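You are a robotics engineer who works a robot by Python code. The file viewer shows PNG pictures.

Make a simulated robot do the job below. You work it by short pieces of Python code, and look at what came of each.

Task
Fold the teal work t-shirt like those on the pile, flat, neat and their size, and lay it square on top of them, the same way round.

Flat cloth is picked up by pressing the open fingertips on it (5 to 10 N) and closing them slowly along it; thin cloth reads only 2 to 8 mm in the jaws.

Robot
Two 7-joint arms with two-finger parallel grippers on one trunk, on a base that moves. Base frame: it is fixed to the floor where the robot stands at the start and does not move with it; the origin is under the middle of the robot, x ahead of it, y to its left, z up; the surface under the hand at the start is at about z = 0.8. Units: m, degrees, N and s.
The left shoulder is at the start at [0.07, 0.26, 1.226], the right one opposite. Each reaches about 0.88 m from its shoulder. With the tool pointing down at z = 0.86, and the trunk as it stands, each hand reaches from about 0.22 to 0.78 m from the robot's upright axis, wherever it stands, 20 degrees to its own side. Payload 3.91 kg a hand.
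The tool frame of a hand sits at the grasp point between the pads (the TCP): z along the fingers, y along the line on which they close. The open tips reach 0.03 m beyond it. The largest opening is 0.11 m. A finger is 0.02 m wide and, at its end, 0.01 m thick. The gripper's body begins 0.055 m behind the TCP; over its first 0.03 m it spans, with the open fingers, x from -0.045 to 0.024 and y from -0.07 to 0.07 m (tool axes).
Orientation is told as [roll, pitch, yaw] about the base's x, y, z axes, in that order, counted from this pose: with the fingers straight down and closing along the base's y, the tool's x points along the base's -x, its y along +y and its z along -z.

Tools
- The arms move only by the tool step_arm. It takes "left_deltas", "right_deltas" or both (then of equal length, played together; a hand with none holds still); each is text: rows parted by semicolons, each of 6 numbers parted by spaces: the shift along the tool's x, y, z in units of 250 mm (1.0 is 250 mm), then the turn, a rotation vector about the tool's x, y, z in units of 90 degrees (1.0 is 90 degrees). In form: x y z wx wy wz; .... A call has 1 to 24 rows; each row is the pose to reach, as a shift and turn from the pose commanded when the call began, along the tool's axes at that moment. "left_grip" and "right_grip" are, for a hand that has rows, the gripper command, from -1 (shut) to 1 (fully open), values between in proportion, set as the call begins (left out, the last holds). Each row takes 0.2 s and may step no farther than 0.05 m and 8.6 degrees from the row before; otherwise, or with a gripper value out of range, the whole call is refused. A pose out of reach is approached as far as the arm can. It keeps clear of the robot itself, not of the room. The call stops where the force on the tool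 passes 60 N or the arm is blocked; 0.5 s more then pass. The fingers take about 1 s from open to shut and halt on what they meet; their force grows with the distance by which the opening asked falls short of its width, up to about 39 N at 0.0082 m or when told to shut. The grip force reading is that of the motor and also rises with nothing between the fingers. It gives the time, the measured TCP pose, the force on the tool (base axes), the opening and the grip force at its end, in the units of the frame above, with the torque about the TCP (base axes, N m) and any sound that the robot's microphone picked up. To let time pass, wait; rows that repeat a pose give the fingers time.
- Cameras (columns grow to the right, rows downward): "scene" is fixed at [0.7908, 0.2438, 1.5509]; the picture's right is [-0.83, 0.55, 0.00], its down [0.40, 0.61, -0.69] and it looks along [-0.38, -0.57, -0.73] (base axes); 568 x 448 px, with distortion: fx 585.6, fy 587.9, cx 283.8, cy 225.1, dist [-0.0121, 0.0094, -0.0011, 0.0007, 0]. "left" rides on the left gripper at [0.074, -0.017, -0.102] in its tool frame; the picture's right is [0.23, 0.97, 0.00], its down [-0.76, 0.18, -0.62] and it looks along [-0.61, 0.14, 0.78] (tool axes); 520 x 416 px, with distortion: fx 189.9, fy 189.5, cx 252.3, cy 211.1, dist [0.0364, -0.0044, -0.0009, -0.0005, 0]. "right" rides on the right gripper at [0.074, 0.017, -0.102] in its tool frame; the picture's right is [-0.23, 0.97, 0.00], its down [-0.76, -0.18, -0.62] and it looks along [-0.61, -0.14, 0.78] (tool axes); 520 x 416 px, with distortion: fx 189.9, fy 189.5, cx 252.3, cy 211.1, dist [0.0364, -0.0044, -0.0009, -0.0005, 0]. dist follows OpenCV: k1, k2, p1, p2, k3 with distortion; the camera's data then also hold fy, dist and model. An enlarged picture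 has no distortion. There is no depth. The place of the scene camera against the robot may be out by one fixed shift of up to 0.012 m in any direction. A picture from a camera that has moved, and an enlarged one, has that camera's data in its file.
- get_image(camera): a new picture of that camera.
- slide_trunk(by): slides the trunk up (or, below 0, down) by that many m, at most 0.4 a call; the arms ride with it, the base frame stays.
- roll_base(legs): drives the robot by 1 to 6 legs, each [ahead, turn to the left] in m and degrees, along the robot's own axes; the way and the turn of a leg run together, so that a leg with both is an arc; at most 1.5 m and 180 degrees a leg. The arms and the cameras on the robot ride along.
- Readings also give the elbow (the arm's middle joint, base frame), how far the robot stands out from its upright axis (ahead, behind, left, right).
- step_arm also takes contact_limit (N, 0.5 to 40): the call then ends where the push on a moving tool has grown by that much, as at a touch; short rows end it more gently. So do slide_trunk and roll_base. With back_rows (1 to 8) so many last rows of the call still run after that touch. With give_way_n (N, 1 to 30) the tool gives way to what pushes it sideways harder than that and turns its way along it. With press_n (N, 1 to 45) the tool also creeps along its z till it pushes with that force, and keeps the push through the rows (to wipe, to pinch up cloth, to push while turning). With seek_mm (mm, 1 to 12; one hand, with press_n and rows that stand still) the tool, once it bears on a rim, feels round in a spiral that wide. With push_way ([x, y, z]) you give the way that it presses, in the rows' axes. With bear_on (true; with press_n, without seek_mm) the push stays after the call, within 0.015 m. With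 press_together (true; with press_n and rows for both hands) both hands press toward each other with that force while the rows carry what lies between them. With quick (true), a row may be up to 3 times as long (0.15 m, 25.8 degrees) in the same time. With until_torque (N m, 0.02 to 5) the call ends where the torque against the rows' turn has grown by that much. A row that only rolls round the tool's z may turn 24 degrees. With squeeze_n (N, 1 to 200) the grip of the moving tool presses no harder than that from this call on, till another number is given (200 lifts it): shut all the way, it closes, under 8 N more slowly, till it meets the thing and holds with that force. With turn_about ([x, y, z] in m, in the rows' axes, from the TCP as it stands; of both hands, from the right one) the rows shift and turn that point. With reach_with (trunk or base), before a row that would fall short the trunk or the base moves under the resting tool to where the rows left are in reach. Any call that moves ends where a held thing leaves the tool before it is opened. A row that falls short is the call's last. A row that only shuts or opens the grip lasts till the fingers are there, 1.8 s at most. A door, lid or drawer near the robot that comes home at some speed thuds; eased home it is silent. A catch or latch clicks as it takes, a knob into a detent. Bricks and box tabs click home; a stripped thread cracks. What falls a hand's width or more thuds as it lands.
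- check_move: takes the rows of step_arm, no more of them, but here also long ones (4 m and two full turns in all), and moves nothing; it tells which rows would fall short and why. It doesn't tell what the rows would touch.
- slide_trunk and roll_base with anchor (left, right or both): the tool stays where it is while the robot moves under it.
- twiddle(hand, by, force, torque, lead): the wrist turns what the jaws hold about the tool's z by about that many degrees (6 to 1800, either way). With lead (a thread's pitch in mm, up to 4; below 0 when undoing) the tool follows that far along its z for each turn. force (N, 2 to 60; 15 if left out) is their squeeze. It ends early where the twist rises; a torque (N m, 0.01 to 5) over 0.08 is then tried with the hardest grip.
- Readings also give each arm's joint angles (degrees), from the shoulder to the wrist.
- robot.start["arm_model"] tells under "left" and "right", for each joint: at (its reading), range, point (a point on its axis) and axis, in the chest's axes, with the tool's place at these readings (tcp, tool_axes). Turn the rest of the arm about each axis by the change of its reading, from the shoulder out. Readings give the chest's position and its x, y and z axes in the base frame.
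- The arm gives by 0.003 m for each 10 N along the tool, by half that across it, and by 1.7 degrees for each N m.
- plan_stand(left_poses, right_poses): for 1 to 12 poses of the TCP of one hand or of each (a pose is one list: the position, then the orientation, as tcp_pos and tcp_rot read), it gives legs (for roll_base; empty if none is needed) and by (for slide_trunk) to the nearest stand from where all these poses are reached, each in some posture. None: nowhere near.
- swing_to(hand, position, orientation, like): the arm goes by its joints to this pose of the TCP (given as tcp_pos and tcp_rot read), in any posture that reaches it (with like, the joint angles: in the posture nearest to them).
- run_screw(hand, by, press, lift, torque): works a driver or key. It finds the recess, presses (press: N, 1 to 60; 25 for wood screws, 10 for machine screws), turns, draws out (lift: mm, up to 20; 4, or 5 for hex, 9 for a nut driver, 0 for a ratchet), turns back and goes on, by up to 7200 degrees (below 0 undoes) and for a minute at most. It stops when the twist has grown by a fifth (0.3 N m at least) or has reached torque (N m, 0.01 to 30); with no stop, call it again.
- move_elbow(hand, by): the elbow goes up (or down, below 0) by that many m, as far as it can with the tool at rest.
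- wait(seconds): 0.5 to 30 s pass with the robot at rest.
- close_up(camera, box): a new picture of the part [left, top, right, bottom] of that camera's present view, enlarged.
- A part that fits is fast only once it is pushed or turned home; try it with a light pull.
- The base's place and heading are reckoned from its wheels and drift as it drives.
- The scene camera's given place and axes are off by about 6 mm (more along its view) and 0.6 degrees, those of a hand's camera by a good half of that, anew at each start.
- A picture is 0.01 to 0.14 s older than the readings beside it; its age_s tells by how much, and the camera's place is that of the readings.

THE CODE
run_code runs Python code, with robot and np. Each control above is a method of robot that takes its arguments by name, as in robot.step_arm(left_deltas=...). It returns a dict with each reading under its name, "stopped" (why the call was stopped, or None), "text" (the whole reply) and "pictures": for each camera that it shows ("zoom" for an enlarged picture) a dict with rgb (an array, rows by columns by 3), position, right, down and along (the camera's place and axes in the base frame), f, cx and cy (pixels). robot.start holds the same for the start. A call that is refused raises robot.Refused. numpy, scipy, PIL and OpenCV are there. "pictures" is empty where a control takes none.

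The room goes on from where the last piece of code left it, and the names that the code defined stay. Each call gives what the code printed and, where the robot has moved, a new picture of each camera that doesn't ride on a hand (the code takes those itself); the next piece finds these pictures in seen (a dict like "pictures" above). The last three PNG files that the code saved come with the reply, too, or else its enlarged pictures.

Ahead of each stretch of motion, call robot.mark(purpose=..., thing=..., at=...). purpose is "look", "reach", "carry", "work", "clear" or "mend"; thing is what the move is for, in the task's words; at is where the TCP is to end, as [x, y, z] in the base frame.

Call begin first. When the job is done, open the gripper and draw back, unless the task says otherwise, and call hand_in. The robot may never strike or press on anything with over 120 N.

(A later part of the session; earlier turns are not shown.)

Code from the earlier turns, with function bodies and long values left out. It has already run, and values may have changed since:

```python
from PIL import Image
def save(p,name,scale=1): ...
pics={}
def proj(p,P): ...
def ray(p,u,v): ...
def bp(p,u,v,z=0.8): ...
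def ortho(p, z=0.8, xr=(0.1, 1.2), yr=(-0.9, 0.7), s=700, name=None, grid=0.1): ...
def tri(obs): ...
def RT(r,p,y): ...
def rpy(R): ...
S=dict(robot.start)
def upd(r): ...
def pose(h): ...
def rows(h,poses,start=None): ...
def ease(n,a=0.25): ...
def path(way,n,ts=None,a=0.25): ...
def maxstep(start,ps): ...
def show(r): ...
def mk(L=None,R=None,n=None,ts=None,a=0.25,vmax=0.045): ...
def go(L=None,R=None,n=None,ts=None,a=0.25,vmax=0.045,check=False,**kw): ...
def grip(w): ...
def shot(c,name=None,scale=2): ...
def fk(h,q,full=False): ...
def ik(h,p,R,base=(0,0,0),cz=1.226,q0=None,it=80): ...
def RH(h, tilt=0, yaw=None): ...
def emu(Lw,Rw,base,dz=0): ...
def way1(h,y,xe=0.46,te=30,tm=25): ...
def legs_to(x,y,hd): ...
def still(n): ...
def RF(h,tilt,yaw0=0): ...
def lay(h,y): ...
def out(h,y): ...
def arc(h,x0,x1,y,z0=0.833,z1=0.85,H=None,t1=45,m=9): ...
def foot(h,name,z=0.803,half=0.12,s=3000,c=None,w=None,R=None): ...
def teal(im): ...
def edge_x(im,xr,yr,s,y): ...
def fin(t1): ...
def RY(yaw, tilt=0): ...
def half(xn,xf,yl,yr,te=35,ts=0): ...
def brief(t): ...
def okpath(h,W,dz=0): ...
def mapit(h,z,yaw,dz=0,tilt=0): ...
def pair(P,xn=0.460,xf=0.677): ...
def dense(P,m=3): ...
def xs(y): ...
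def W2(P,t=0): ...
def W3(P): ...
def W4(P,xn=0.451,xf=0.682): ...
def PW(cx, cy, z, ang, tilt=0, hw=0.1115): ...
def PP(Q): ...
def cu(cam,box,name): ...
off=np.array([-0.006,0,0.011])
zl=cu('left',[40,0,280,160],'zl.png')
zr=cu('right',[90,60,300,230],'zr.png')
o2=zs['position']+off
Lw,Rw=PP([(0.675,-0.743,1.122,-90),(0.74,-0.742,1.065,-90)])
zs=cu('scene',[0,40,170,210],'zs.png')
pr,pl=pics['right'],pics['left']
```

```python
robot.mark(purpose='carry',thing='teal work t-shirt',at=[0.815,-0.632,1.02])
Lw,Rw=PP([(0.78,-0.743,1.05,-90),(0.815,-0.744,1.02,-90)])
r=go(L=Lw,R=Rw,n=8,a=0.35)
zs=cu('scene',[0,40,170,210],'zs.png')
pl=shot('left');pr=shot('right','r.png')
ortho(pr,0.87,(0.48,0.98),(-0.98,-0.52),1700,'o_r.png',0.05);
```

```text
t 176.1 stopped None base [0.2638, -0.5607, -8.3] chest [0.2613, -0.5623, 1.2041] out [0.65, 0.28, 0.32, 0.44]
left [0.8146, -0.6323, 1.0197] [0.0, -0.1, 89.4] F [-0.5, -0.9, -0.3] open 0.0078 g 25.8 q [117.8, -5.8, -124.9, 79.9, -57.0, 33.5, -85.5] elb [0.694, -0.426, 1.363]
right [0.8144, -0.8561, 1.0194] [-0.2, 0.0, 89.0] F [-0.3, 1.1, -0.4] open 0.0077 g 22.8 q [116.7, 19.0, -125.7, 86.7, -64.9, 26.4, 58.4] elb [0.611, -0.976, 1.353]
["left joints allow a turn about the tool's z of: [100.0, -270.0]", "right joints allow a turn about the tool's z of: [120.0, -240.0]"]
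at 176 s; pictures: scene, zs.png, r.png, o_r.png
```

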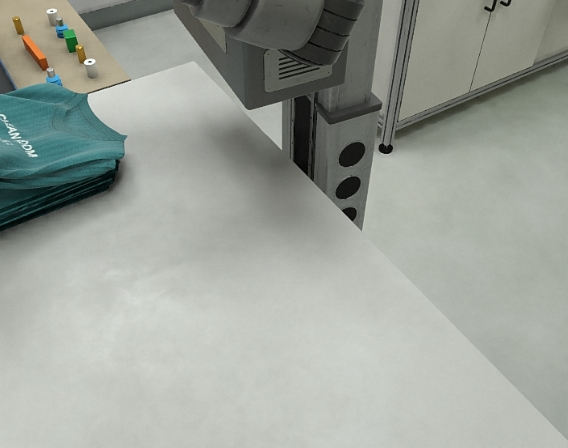

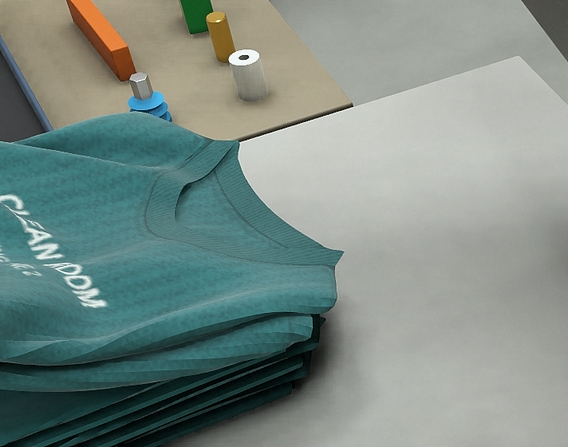

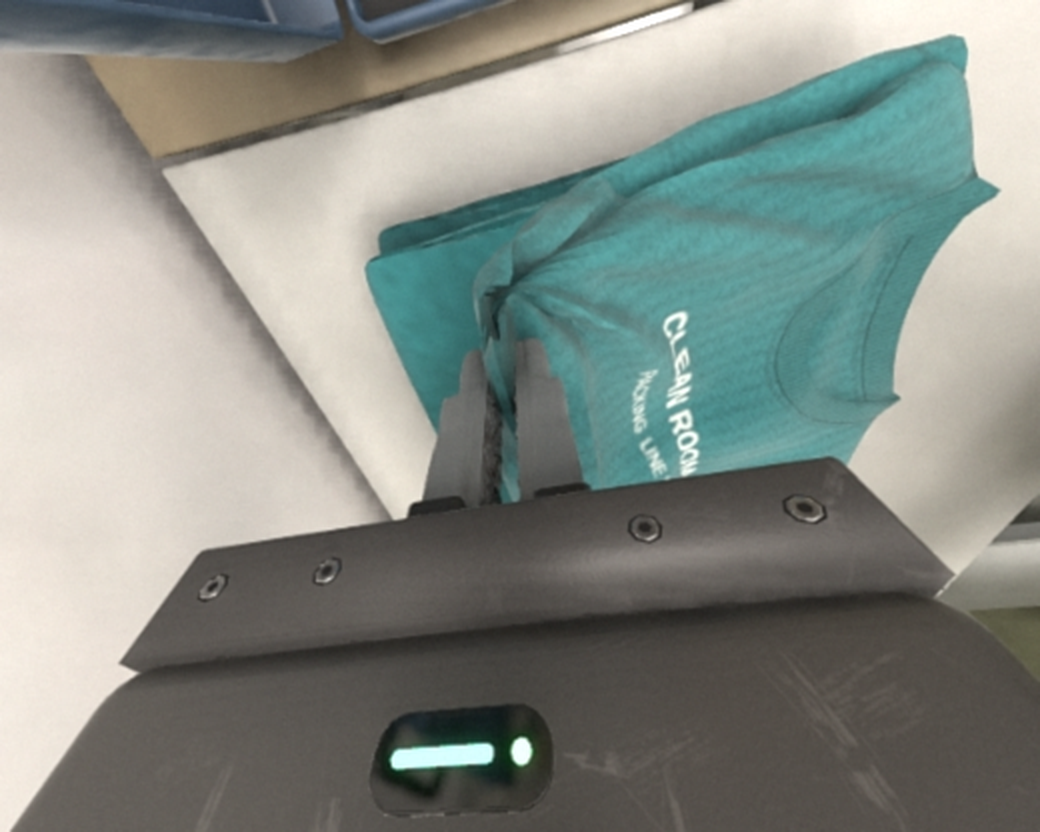

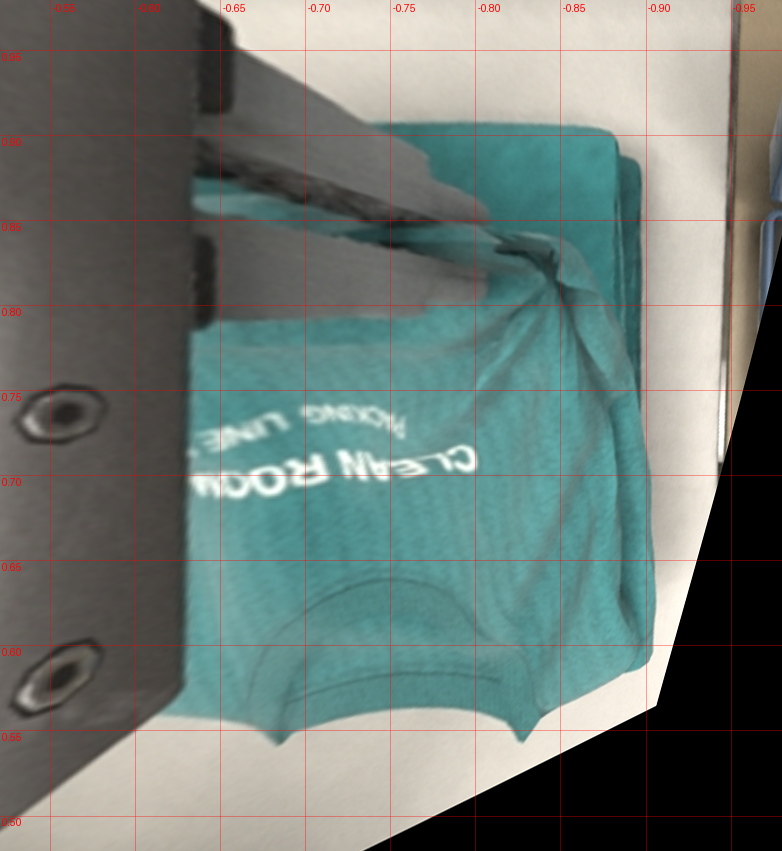

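```python
b=S['robot x, y, heading']
print('tipR',tri([(pr,999/2,191/2),(zs,239,141)]),'tipL',tri([(pr,900/2,399/2),(zs,343,251)]))
for t in (0,-8,-15,-22,-30):
    x=0.866-0.03*np.sin(np.radians(t)); z=0.885+0.03*np.cos(np.radians(t))
    Lw,Rw=PP([(0.85,-0.745,0.97,-90,t/2),(x,-0.746,z,-90,t)]); print(t,round(x,3),brief(emu(Lw,Rw,b)))
for x,t in ((0.92,0),(0.935,0),(0.94,8),(0.96,15)):
    Lw,Rw=PP([(0.866,-0.745,0.915,-90,0),(x,-0.746,0.91,-90,t)]); print(x,t,brief(emu(Lw,Rw,b)))
save(pl,'l.png',2)
```

```text
tipR (array([ 0.5565, -0.8266,  0.8697]), array([0.01, 0.01])) tipL (array([ 0.5392, -0.6711,  0.8553]), array([0.0095, 0.0095]))
0 0.866 every row is in reach
-8 0.87 every row is in reach
-15 0.874 left : row 2 (row 2: joint 3 at its end ; short by 0.008 m and 1.0 degrees; the last pose is in reach with the trunk moved by 0.1  | right : row 2 (row 2: joint 3 at its end ; short by 0.011 m and 2.0 degrees; another posture of the arm reaches the last pose
-22 0.877 left : row 2 (row 2: joint 3 at its end ; short by 0.033 m and 5.0 degrees; another posture of the arm reaches the last pose | right : row 2 (row 2: joint 3 at its end ; short by 0.04 m and 7.0 degrees; another posture of the arm reaches the last pose
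-30 0.881 left : row 2 (row 2: joint 3 at its end ; short by 0.053 m and 12.0 degrees; the last pose is in reach with the trunk moved by -0. | right : row 2 (row 2: joint 3 at its end ; short by 0.061 m and 14.0 degrees; the last pose is in reach with the trunk moved by -0
0.92 0 every row is in reach
0.935 0 left : row 2 (row 2: joint 3 at its end ; short by 0.009 m and 0.0 degrees; another posture of the arm reaches the last pose
0.94 8 every row is in reach
0.96 15 every row is in reach
at 176 s; pictures: scene, l.png
```

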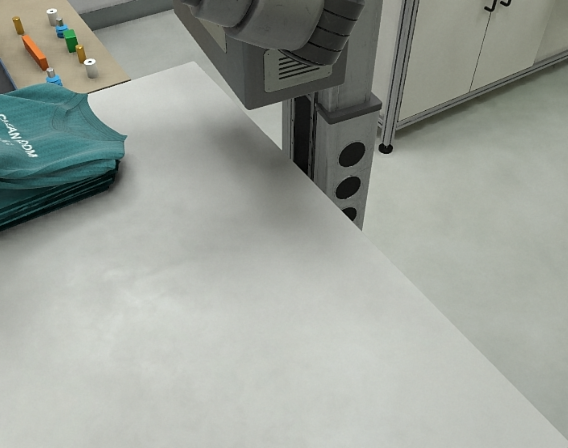

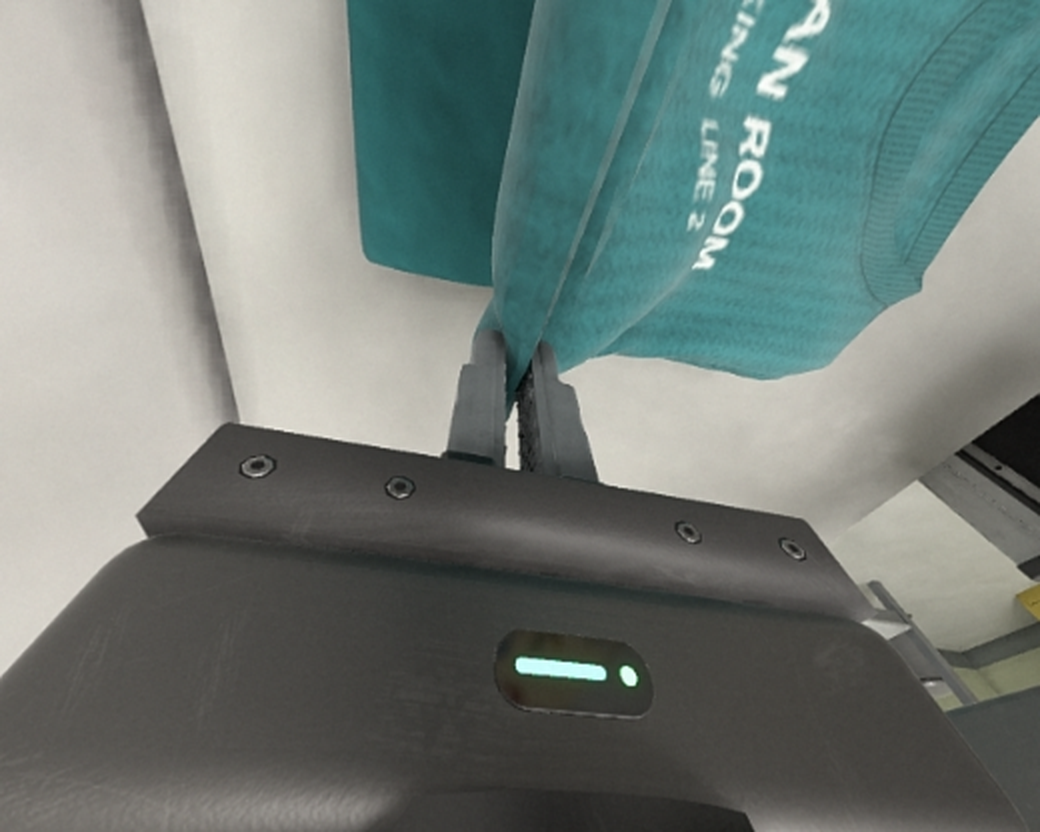

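```python
robot.mark(purpose='carry',thing='teal work t-shirt',at=[0.877,-0.634,0.92])
Lw,Rw=PP([(0.85,-0.745,0.972,-91.5,-3),(0.871,-0.746,0.92,-93,-6)])
print([p.round(3) for p,_ in Lw],[p.round(3) for p,_ in Rw])
go(L=Lw,R=Rw,n=9,a=0.35,check=True)
t=robot.check_move(**mk(Lw,Rw,9,None,0.35,0.045)[0])['text']
if 'every row is in reach' in t:
    r=go(L=Lw,R=Rw,n=9,a=0.35)
    zs=cu('scene',[0,40,170,210],'zs.png')
    pl=shot('left','l.png');pr=shot('right','r.png')
```

```text
[array([ 0.853, -0.634,  0.972]), array([ 0.877, -0.635,  0.92 ])] [array([ 0.847, -0.856,  0.972]), array([ 0.865, -0.857,  0.92 ])]
9 [[0.02, 1.156], [0.019, 1.143]] every row is in reach
t 178.6 stopped None base [0.2638, -0.5607, -8.3] chest [0.2611, -0.5623, 1.2056] out [0.72, 0.28, 0.33, 0.37]
left [0.8763, -0.6355, 0.9206] [5.8, 0.4, 86.2] F [-0.5, -0.5, 0.5] open 0.0078 g 26.1 q [100.0, -14.3, -134.5, 46.9, -60.5, 43.6, -108.6] elb [0.707, -0.48, 1.247]
right [0.8653, -0.857, 0.9207] [6.0, 0.5, 86.7] F [0.0, 0.5, 0.4] open 0.0077 g 22.7 q [101.2, 7.4, -131.4, 57.1, -65.9, 34.4, 46.0] elb [0.661, -0.909, 1.259]
["left joints allow a turn about the tool's z of: [80.0, -300.0]", "right joints allow a turn about the tool's z of: [140.0, -230.0]"]
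at 179 s; pictures: scene, zs.png, l.png, r.png
```

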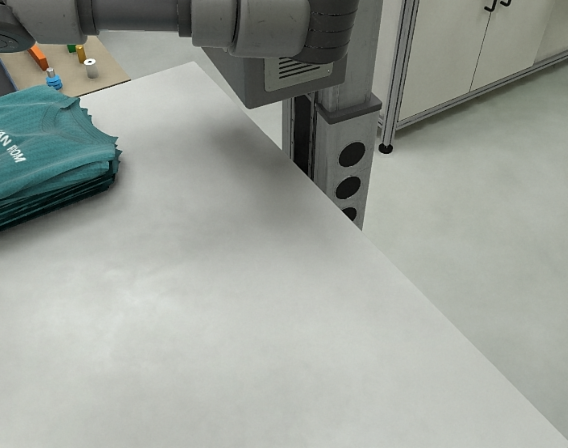

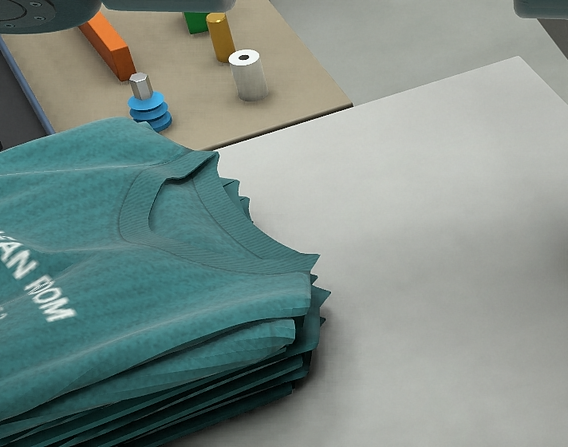

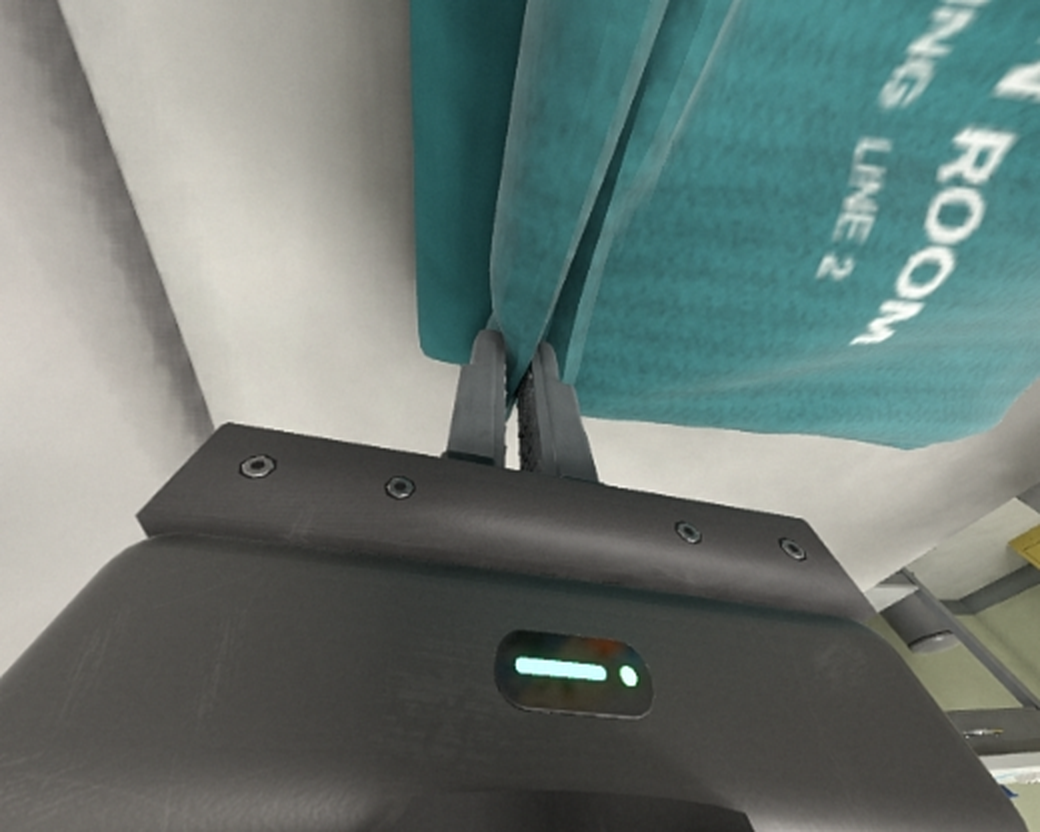

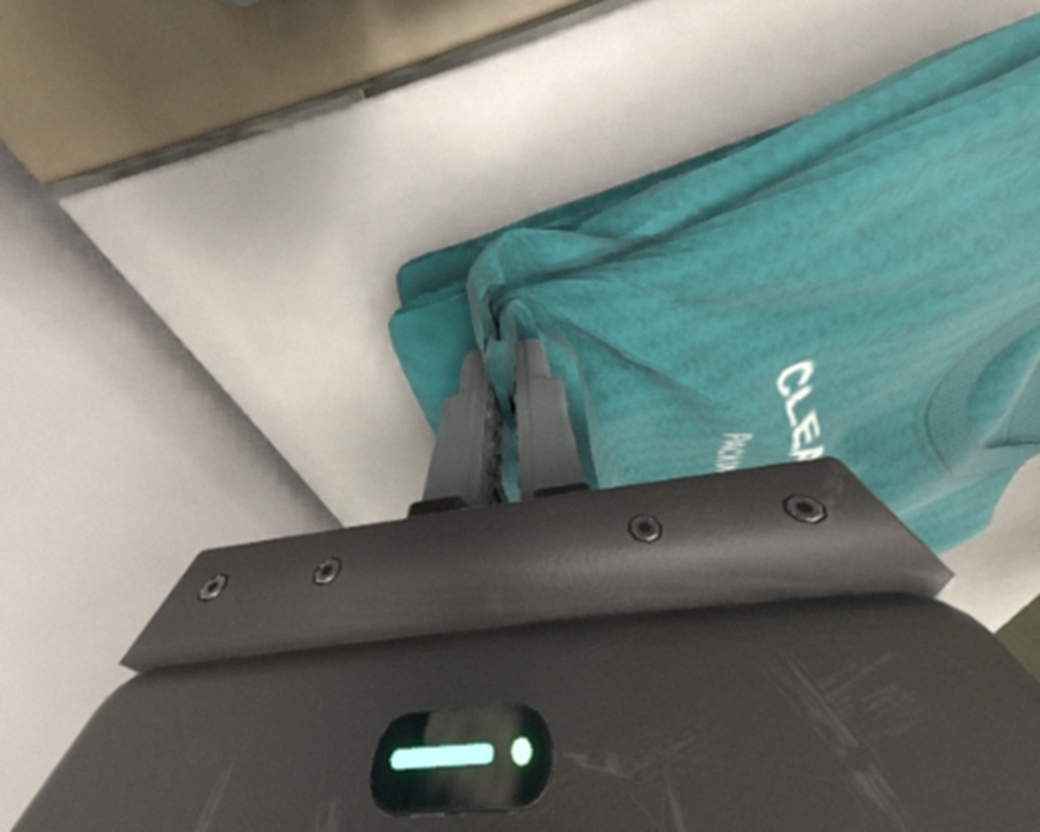

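```python
ortho(pr,0.875,(0.55,0.98),(-0.98,-0.65),2200,'o_r.png',0.05)
ortho(pl,0.875,(0.55,0.98),(-0.85,-0.52),2200,'o_l.png',0.05)
print(pr['position'],pl['position'])
for z in (0.86,0.875,0.89):
    print(z,'L edge',[bp(pl,u/2,v/2,z).round(3)[:2].tolist() for u,v in((585,417),(730,423),(915,449),(1000,422))],'pile FL',bp(pl,423/2,352/2,z).round(3))
    print(z,'R edge',[bp(pr,u/2,v/2,z).round(3)[:2].tolist() for u,v in((515,229),(570,229),(780,128),(1030,17))],'pile FR',bp(pr,390/2,320/2,z).round(3))
zr=cu('right',[190,80,340,220],'zr.png')
```

```text
[ 0.8551 -0.9294  1.0252] [ 0.899  -0.7109  1.0211]
0.86 L edge [[0.817, -0.589], [0.728, -0.592], [0.585, -0.581], [0.548, -0.607]] pile FL [ 0.907 -0.621  0.86 ]
0.86 R edge [[0.844, -0.896], [0.823, -0.889], [0.744, -0.897], [0.668, -0.901]] pile FR [ 0.906 -0.878  0.86 ]
0.875 L edge [[0.825, -0.6], [0.744, -0.603], [0.615, -0.593], [0.581, -0.617]] pile FL [ 0.906 -0.629  0.875]
0.875 R edge [[0.845, -0.899], [0.826, -0.893], [0.754, -0.9], [0.685, -0.904]] pile FR [ 0.901 -0.882  0.875]
0.89 L edge [[0.832, -0.612], [0.76, -0.614], [0.644, -0.605], [0.613, -0.626]] pile FL [ 0.905 -0.637  0.89 ]
0.89 R edge [[0.846, -0.902], [0.829, -0.896], [0.764, -0.903], [0.702, -0.906]] pile FR [ 0.897 -0.887  0.89 ]
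at 179 s; pictures: o_r.png, o_l.png, zr.png
```

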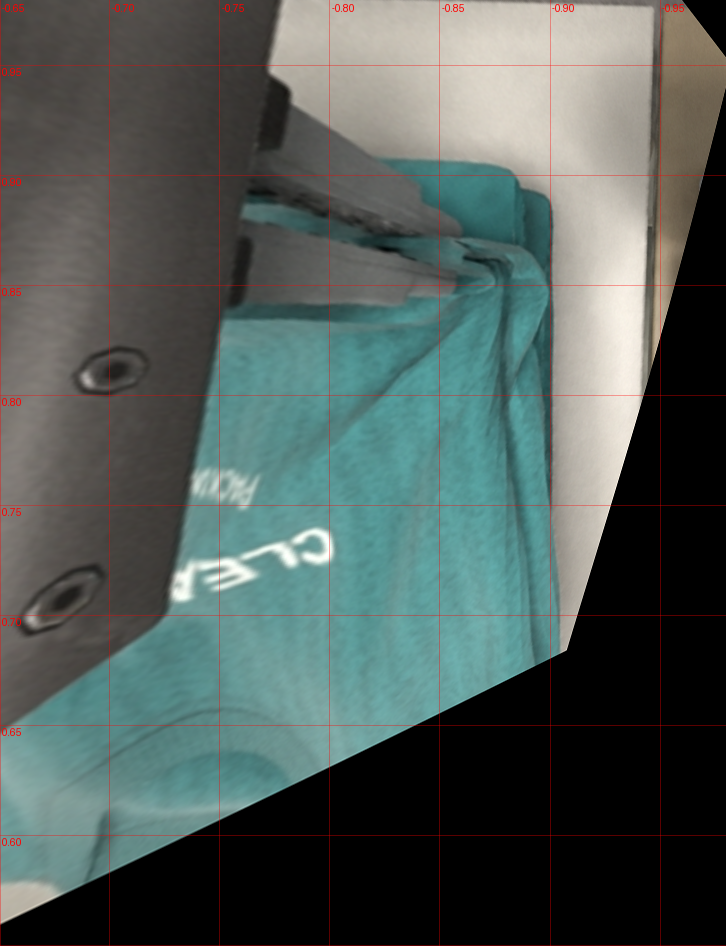

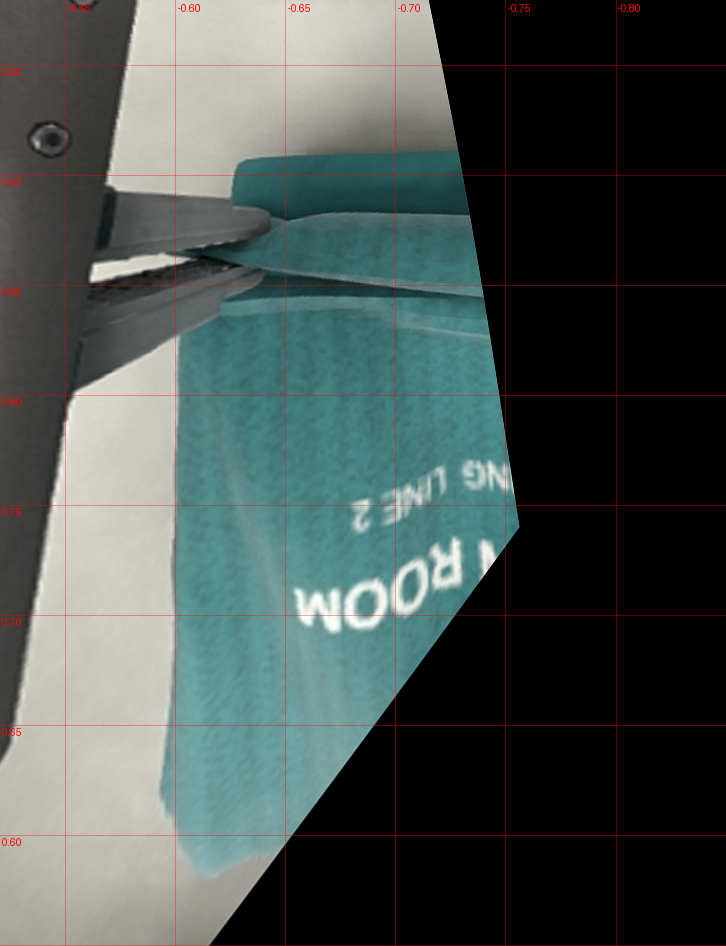

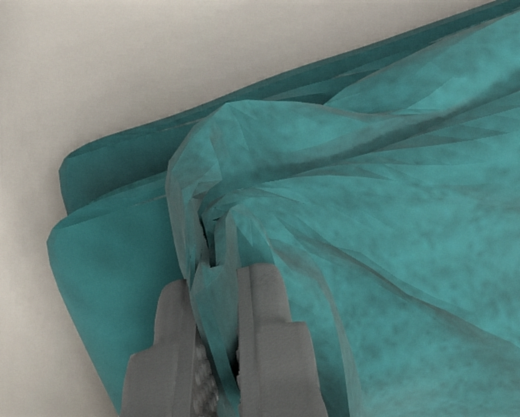

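```python
robot.mark(purpose='carry',thing='teal work t-shirt',at=[0.879,-0.635,0.913])
Lw,Rw=PP([(0.873,-0.746,0.913,-93,-5)])
r=go(L=Lw,R=Rw,n=4,a=0.35,left_grip=grip(0.036),right_grip=grip(0.036))
pl=shot('left','l.png');pr=shot('right','r.png')
zr=cu('right',[170,80,340,230],'zr.png')
```

```text
t 180.0 stopped None base [0.2639, -0.5607, -8.3] chest [0.2613, -0.5625, 1.2049] out [0.72, 0.28, 0.33, 0.37]
left [0.8796, -0.6345, 0.913] [5.3, 0.5, 86.3] F [0.0, -0.2, 0.3] open 0.0358 g 0.1 q [99.2, -14.2, -134.7, 46.4, -59.8, 42.8, -108.6] elb [0.708, -0.479, 1.241]
right [0.8676, -0.858, 0.9129] [5.3, 0.3, 86.2] F [0.2, 0.3, 0.3] open 0.0355 g 0.2 q [99.4, 8.1, -128.0, 55.7, -68.0, 31.3, 44.3] elb [0.661, -0.913, 1.248]
["left joints allow a turn about the tool's z of: [80.0, -310.0]", "right joints allow a turn about the tool's z of: [140.0, -230.0]"]
at 180 s; pictures: scene, l.png, r.png, zr.png
```

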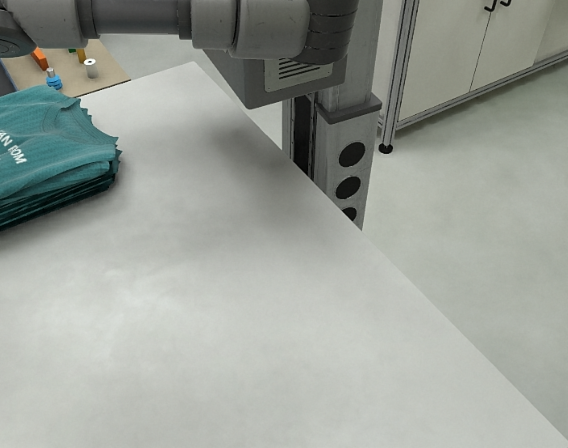

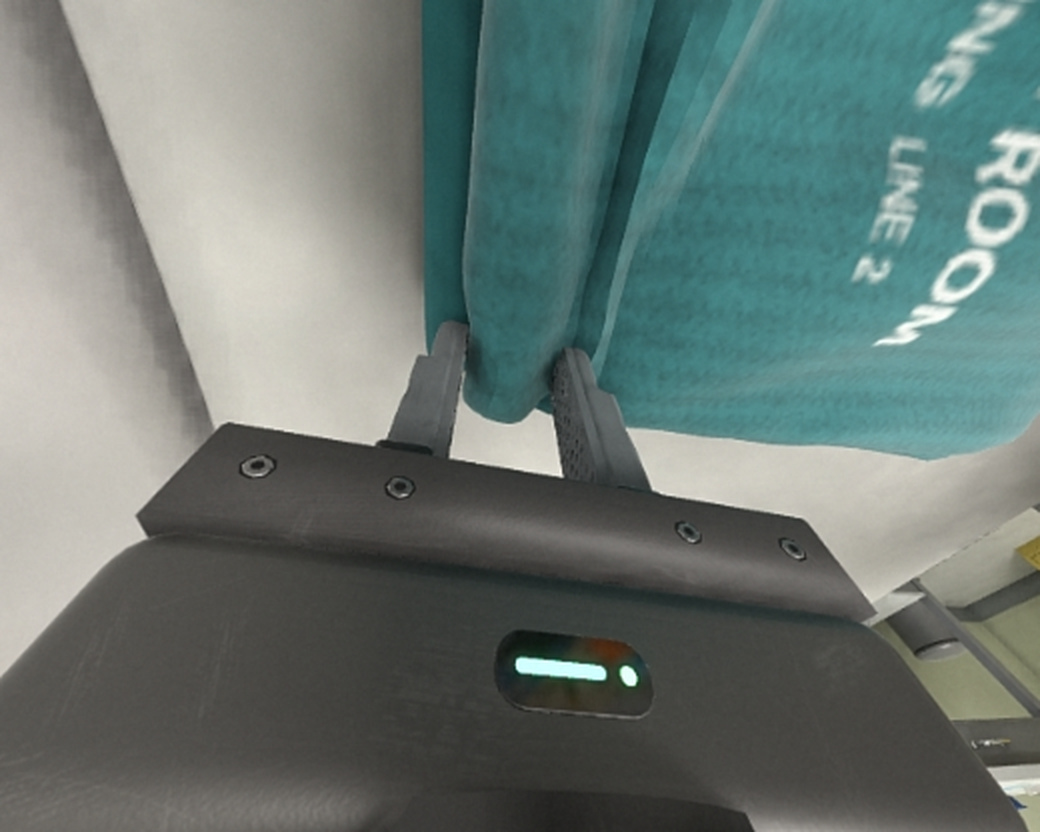

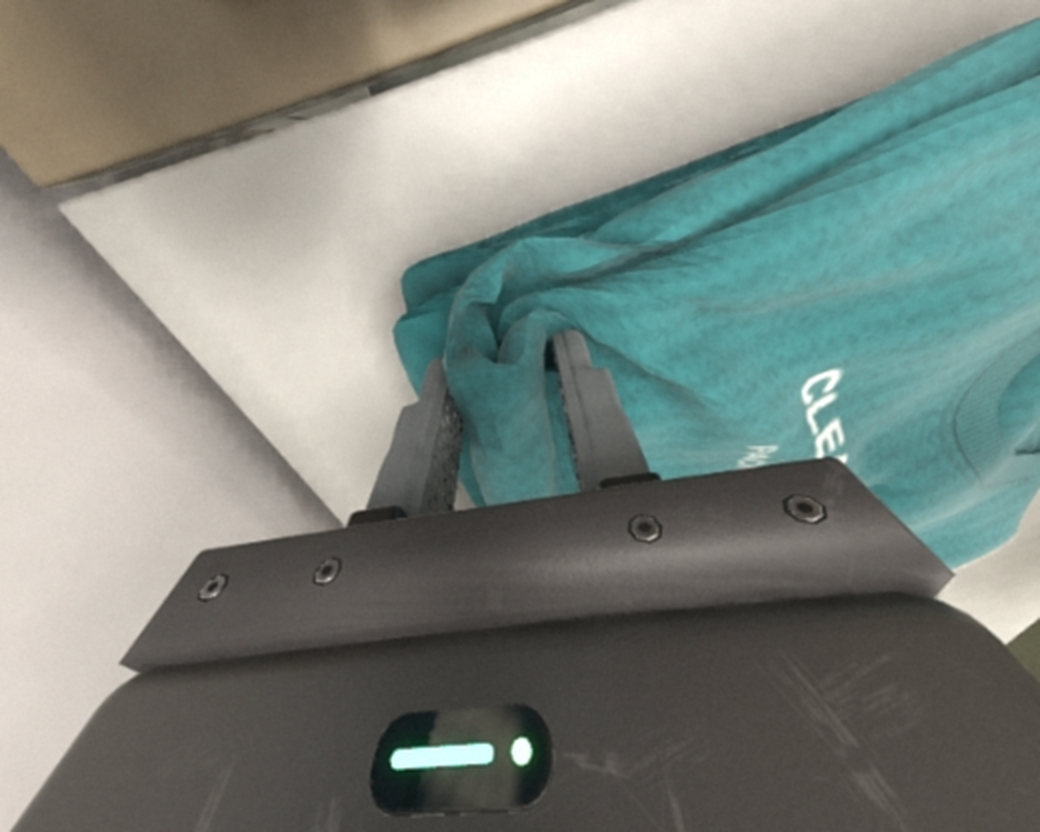

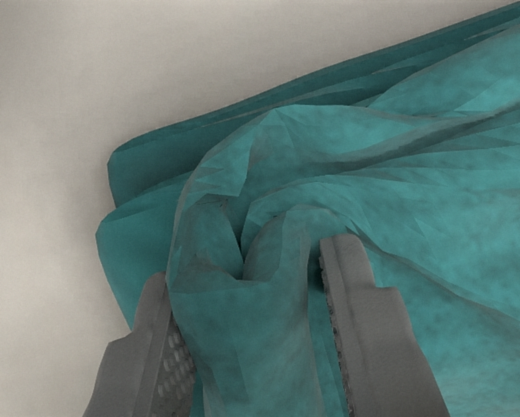

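```python
def tcp_for(tx,tz,t,h=0.023):
    s,c=np.sin(np.radians(t)),np.cos(np.radians(t))
    return tx-0.03*s+h*c, tz+0.03*c+h*s
Q=[]
for tx,tz,t,a in((0.88,0.884,1,-92),(0.915,0.882,10,-90.5)):
    x,z=tcp_for(tx,tz,t); Q.append((x,-0.746,z,a,t))
print(np.round(Q,3))
Lw,Rw=PP(Q)
t=robot.check_move(**mk(Lw,Rw,10,None,0.3,0.045)[0])['text']; print(t)
if 'every row is in reach' in t:
    robot.mark(purpose='work',thing='teal work t-shirt',at=Lw[-1][0].round(3).tolist())
    r=go(L=Lw,R=Rw,n=10,a=0.3)
    zs=cu('scene',[0,40,170,210],'zs.png')
    pl=shot('left','l.png');pr=shot('right','r.png')
```

```text
[[  0.902  -0.746   0.914 -92.      1.   ]
 [  0.932  -0.746   0.916 -90.5    10.   ]]
every row is in reach
t 182.6 stopped None base [0.2639, -0.5607, -8.3] chest [0.2616, -0.5623, 1.2042] out [0.75, 0.28, 0.33, 0.38]
left [0.9332, -0.6348, 0.9145] [-9.8, -0.3, 88.6] F [-0.1, -0.3, 0.0] open 0.0358 g 0.1 q [97.1, -13.2, -128.3, 42.9, -61.8, 24.0, -110.3] elb [0.711, -0.475, 1.23]
right [0.931, -0.8575, 0.9154] [-10.0, -0.1, 88.7] F [-0.1, 0.0, -0.2] open 0.0355 g 0.1 q [98.6, 9.3, -125.6, 54.4, -57.9, 19.5, 44.3] elb [0.66, -0.92, 1.243]
["left joints allow a turn about the tool's z of: [80.0, -320.0]", "right joints allow a turn about the tool's z of: [150.0, -230.0]"]
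at 183 s; pictures: scene, zs.png, l.png, r.png
```

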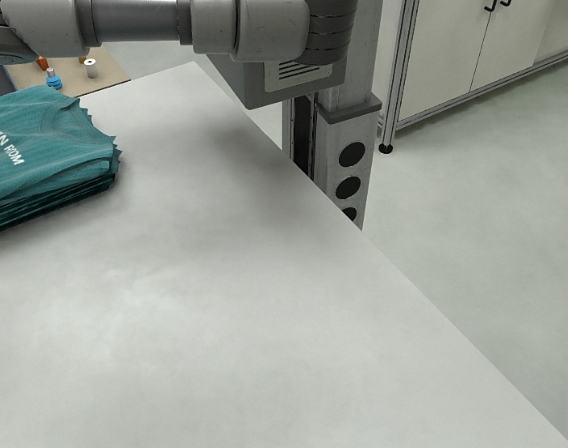

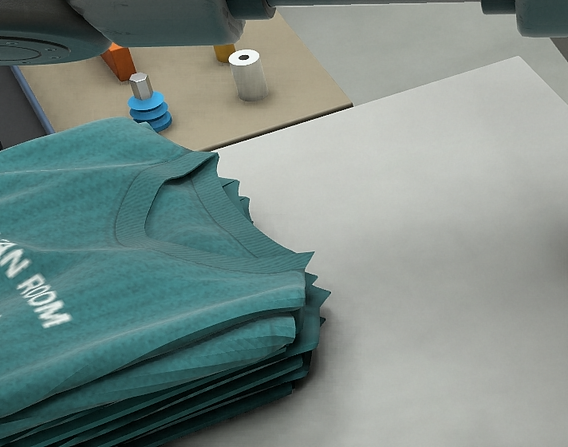

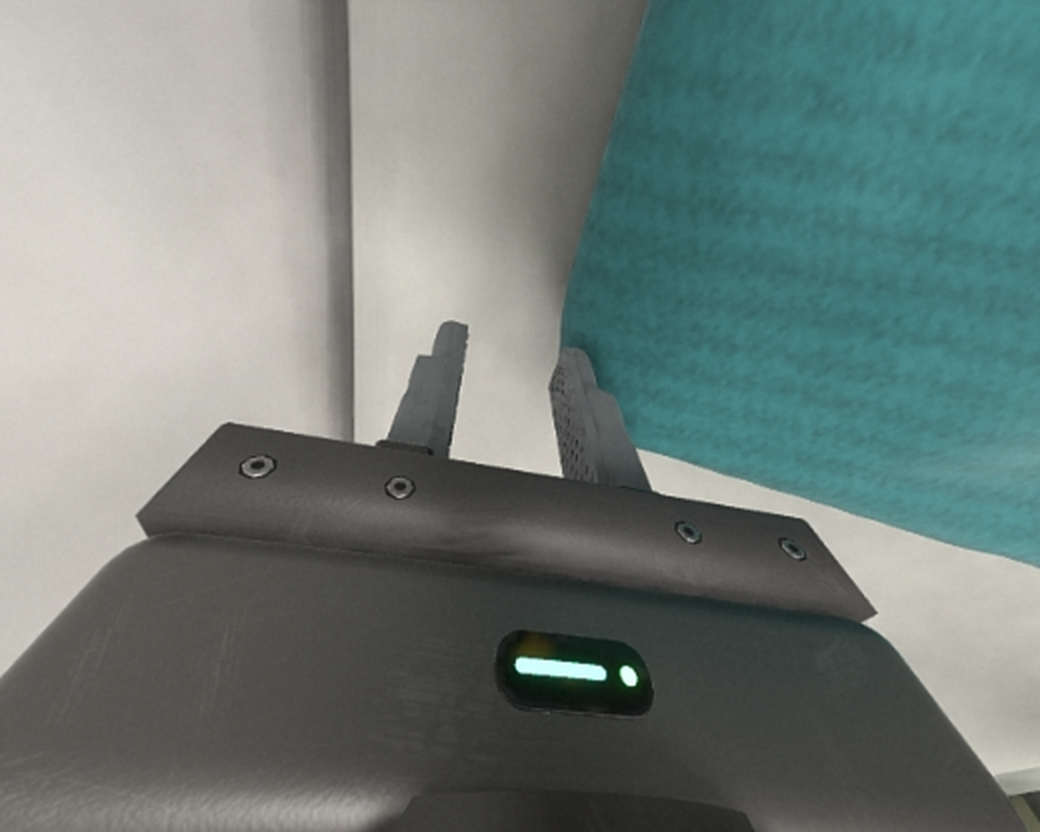

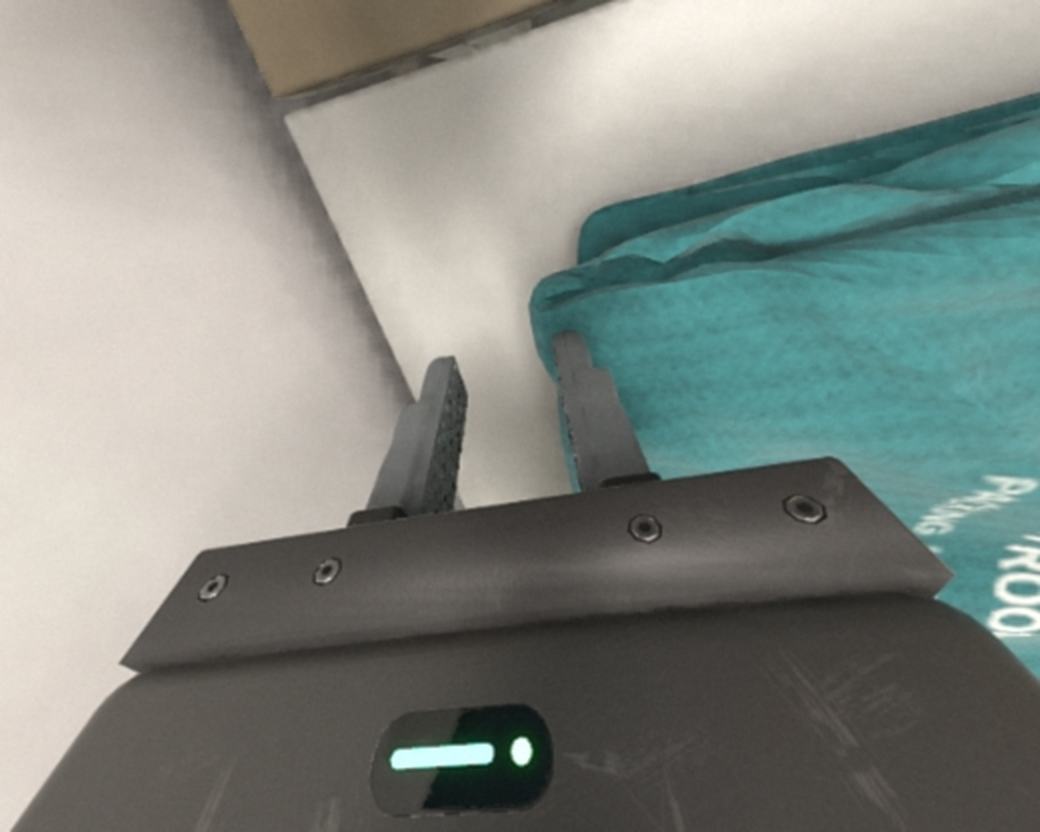

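```python
Lw,Rw=PP([(0.925,-0.746,0.955,-90,9),(0.86,-0.742,1.05,-90,4,0.116),(0.76,-0.735,1.12,-90,0,0.125)])
t=robot.check_move(**mk(Lw,Rw,12,None,0.3,0.045)[0])['text']; print(t)
if 'every row is in reach' in t:
    robot.mark(purpose='clear',thing='teal work t-shirt',at=Lw[-1][0].round(3).tolist())
    r=go(L=Lw,R=Rw,n=12,a=0.3)
    zs=cu('scene',[0,60,150,240],'zs.png')
    pl=shot('left');pr=shot('right','r.png')
    ortho(pr,0.878,(0.48,0.98),(-0.98,-0.52),1700,'o_r.png',0.05)
```

```text
every row is in reach
t 185.4 stopped None base [0.2639, -0.5607, -8.3] chest [0.261, -0.5627, 1.2042] out [0.59, 0.28, 0.33, 0.47]
left [0.7591, -0.6102, 1.12] [-0.4, 0.0, 89.4] F [-0.2, -0.4, -0.1] open 0.0358 g 0.0 q [126.6, 1.6, -110.6, 92.0, -69.1, 35.5, -82.0] elb [0.673, -0.377, 1.422]
right [0.7592, -0.8599, 1.1198] [-0.3, -0.1, 89.3] F [0.2, 0.2, 0.0] open 0.0355 g 0.1 q [129.3, 24.3, -121.2, 98.0, -72.0, 33.0, 61.7] elb [0.557, -1.001, 1.417]
["left joints allow a turn about the tool's z of: [100.0, -250.0]", "right joints allow a turn about the tool's z of: [110.0, -240.0]"]
at 185 s; pictures: scene, zs.png, r.png, o_r.png
```

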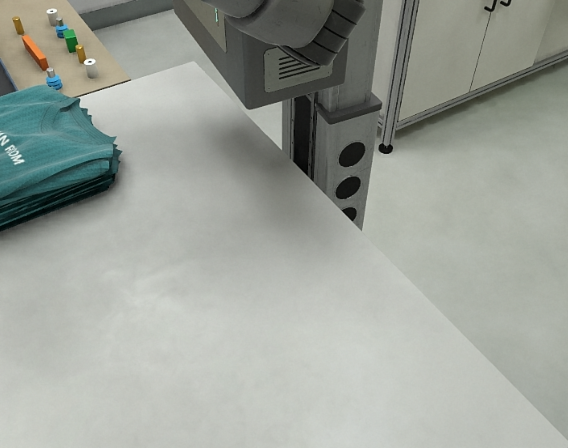

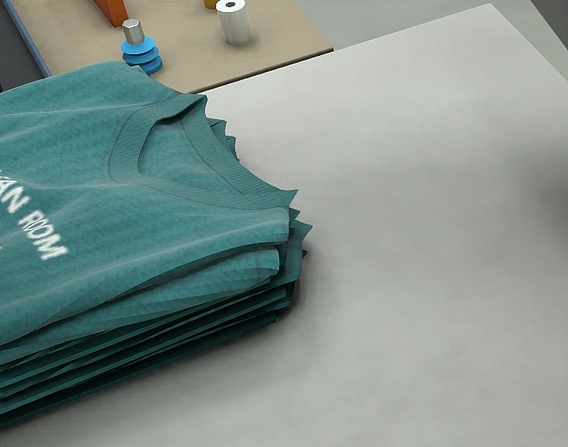

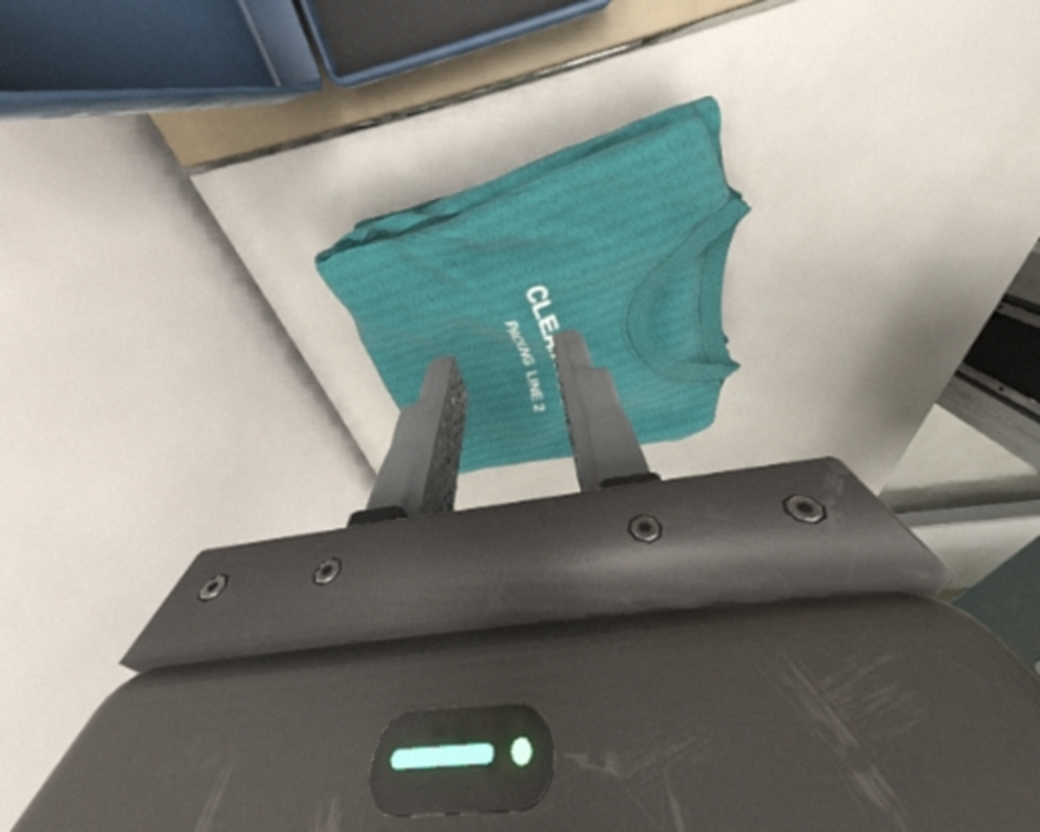

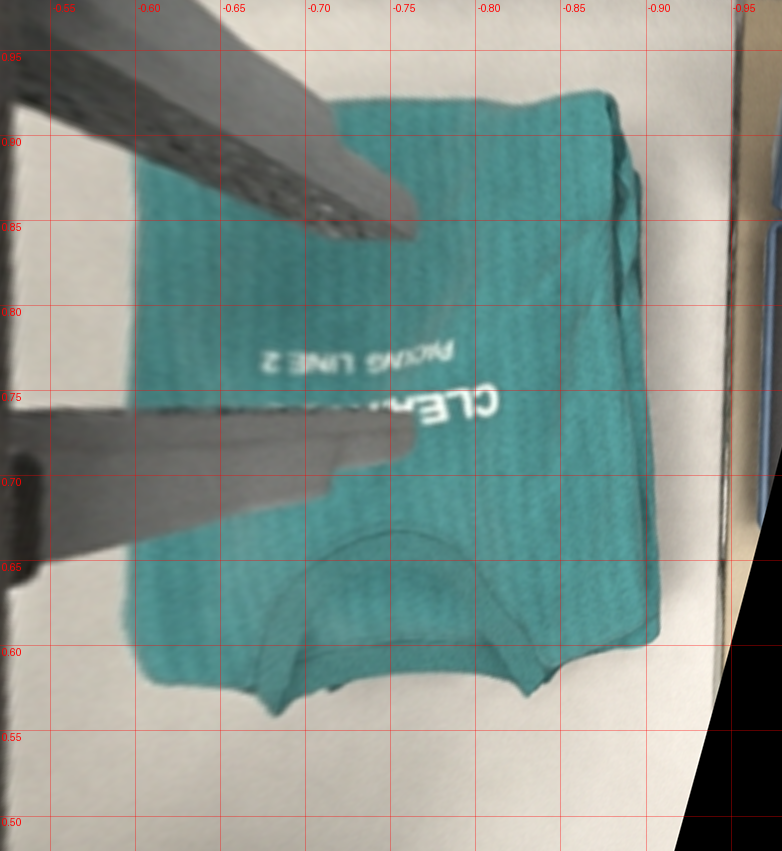

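```python
zl=cu('left',[100,0,440,250],'zl.png')
zr=cu('right',[145,35,390,250],'zr.png')
ortho(pl,0.882,(0.48,0.98),(-0.98,-0.52),1700,'o_l.png',0.05)
print(pl['position'],pr['position'])
```

```text
[ 0.7751 -0.6847  1.2226] [ 0.741  -0.9337  1.2221]
at 185 s; pictures: zl.png, zr.png, o_l.png
```

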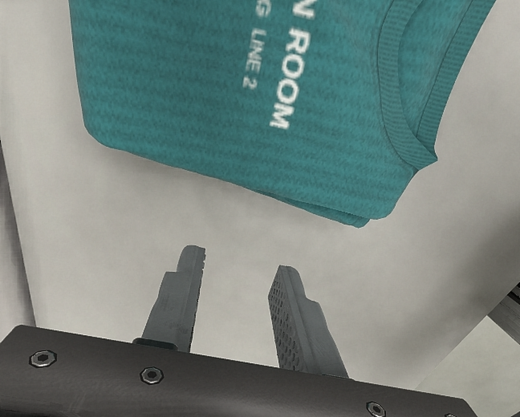

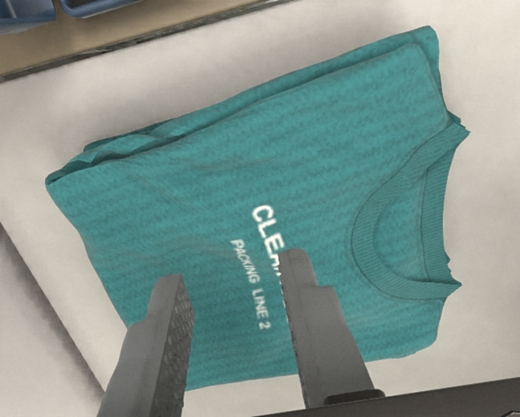

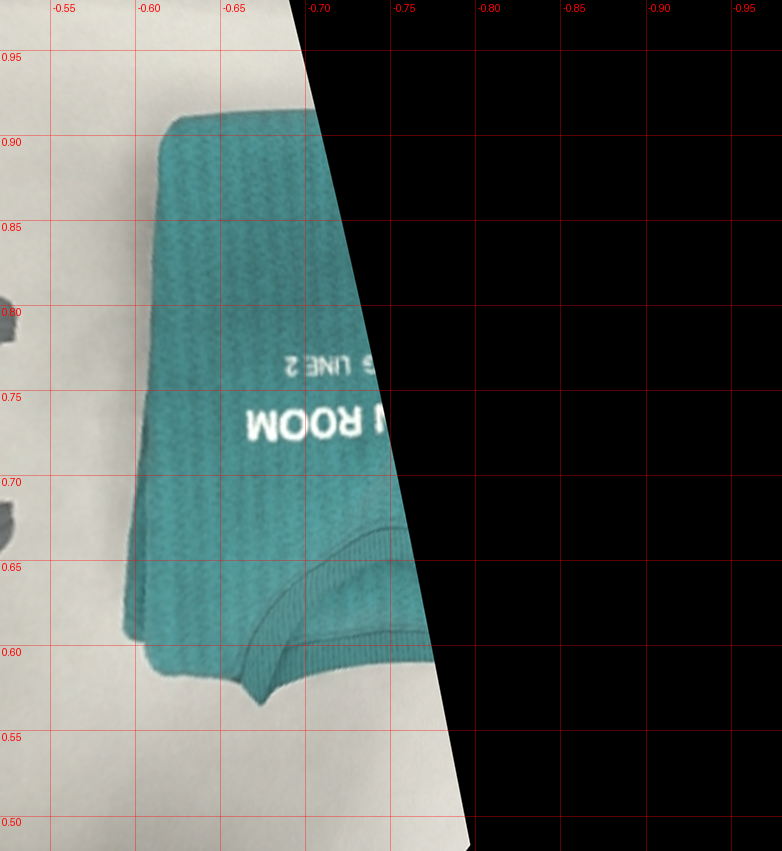

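```python
zs=cu('scene',[0,130,130,235],'zs.png')
zl2=cu('left',[240,95,380,185],'zl.png')
zr2=cu('right',[255,35,385,125],'zr.png')
```

```text
at 185 s; pictures: zs.png, zl.png, zr.png
```

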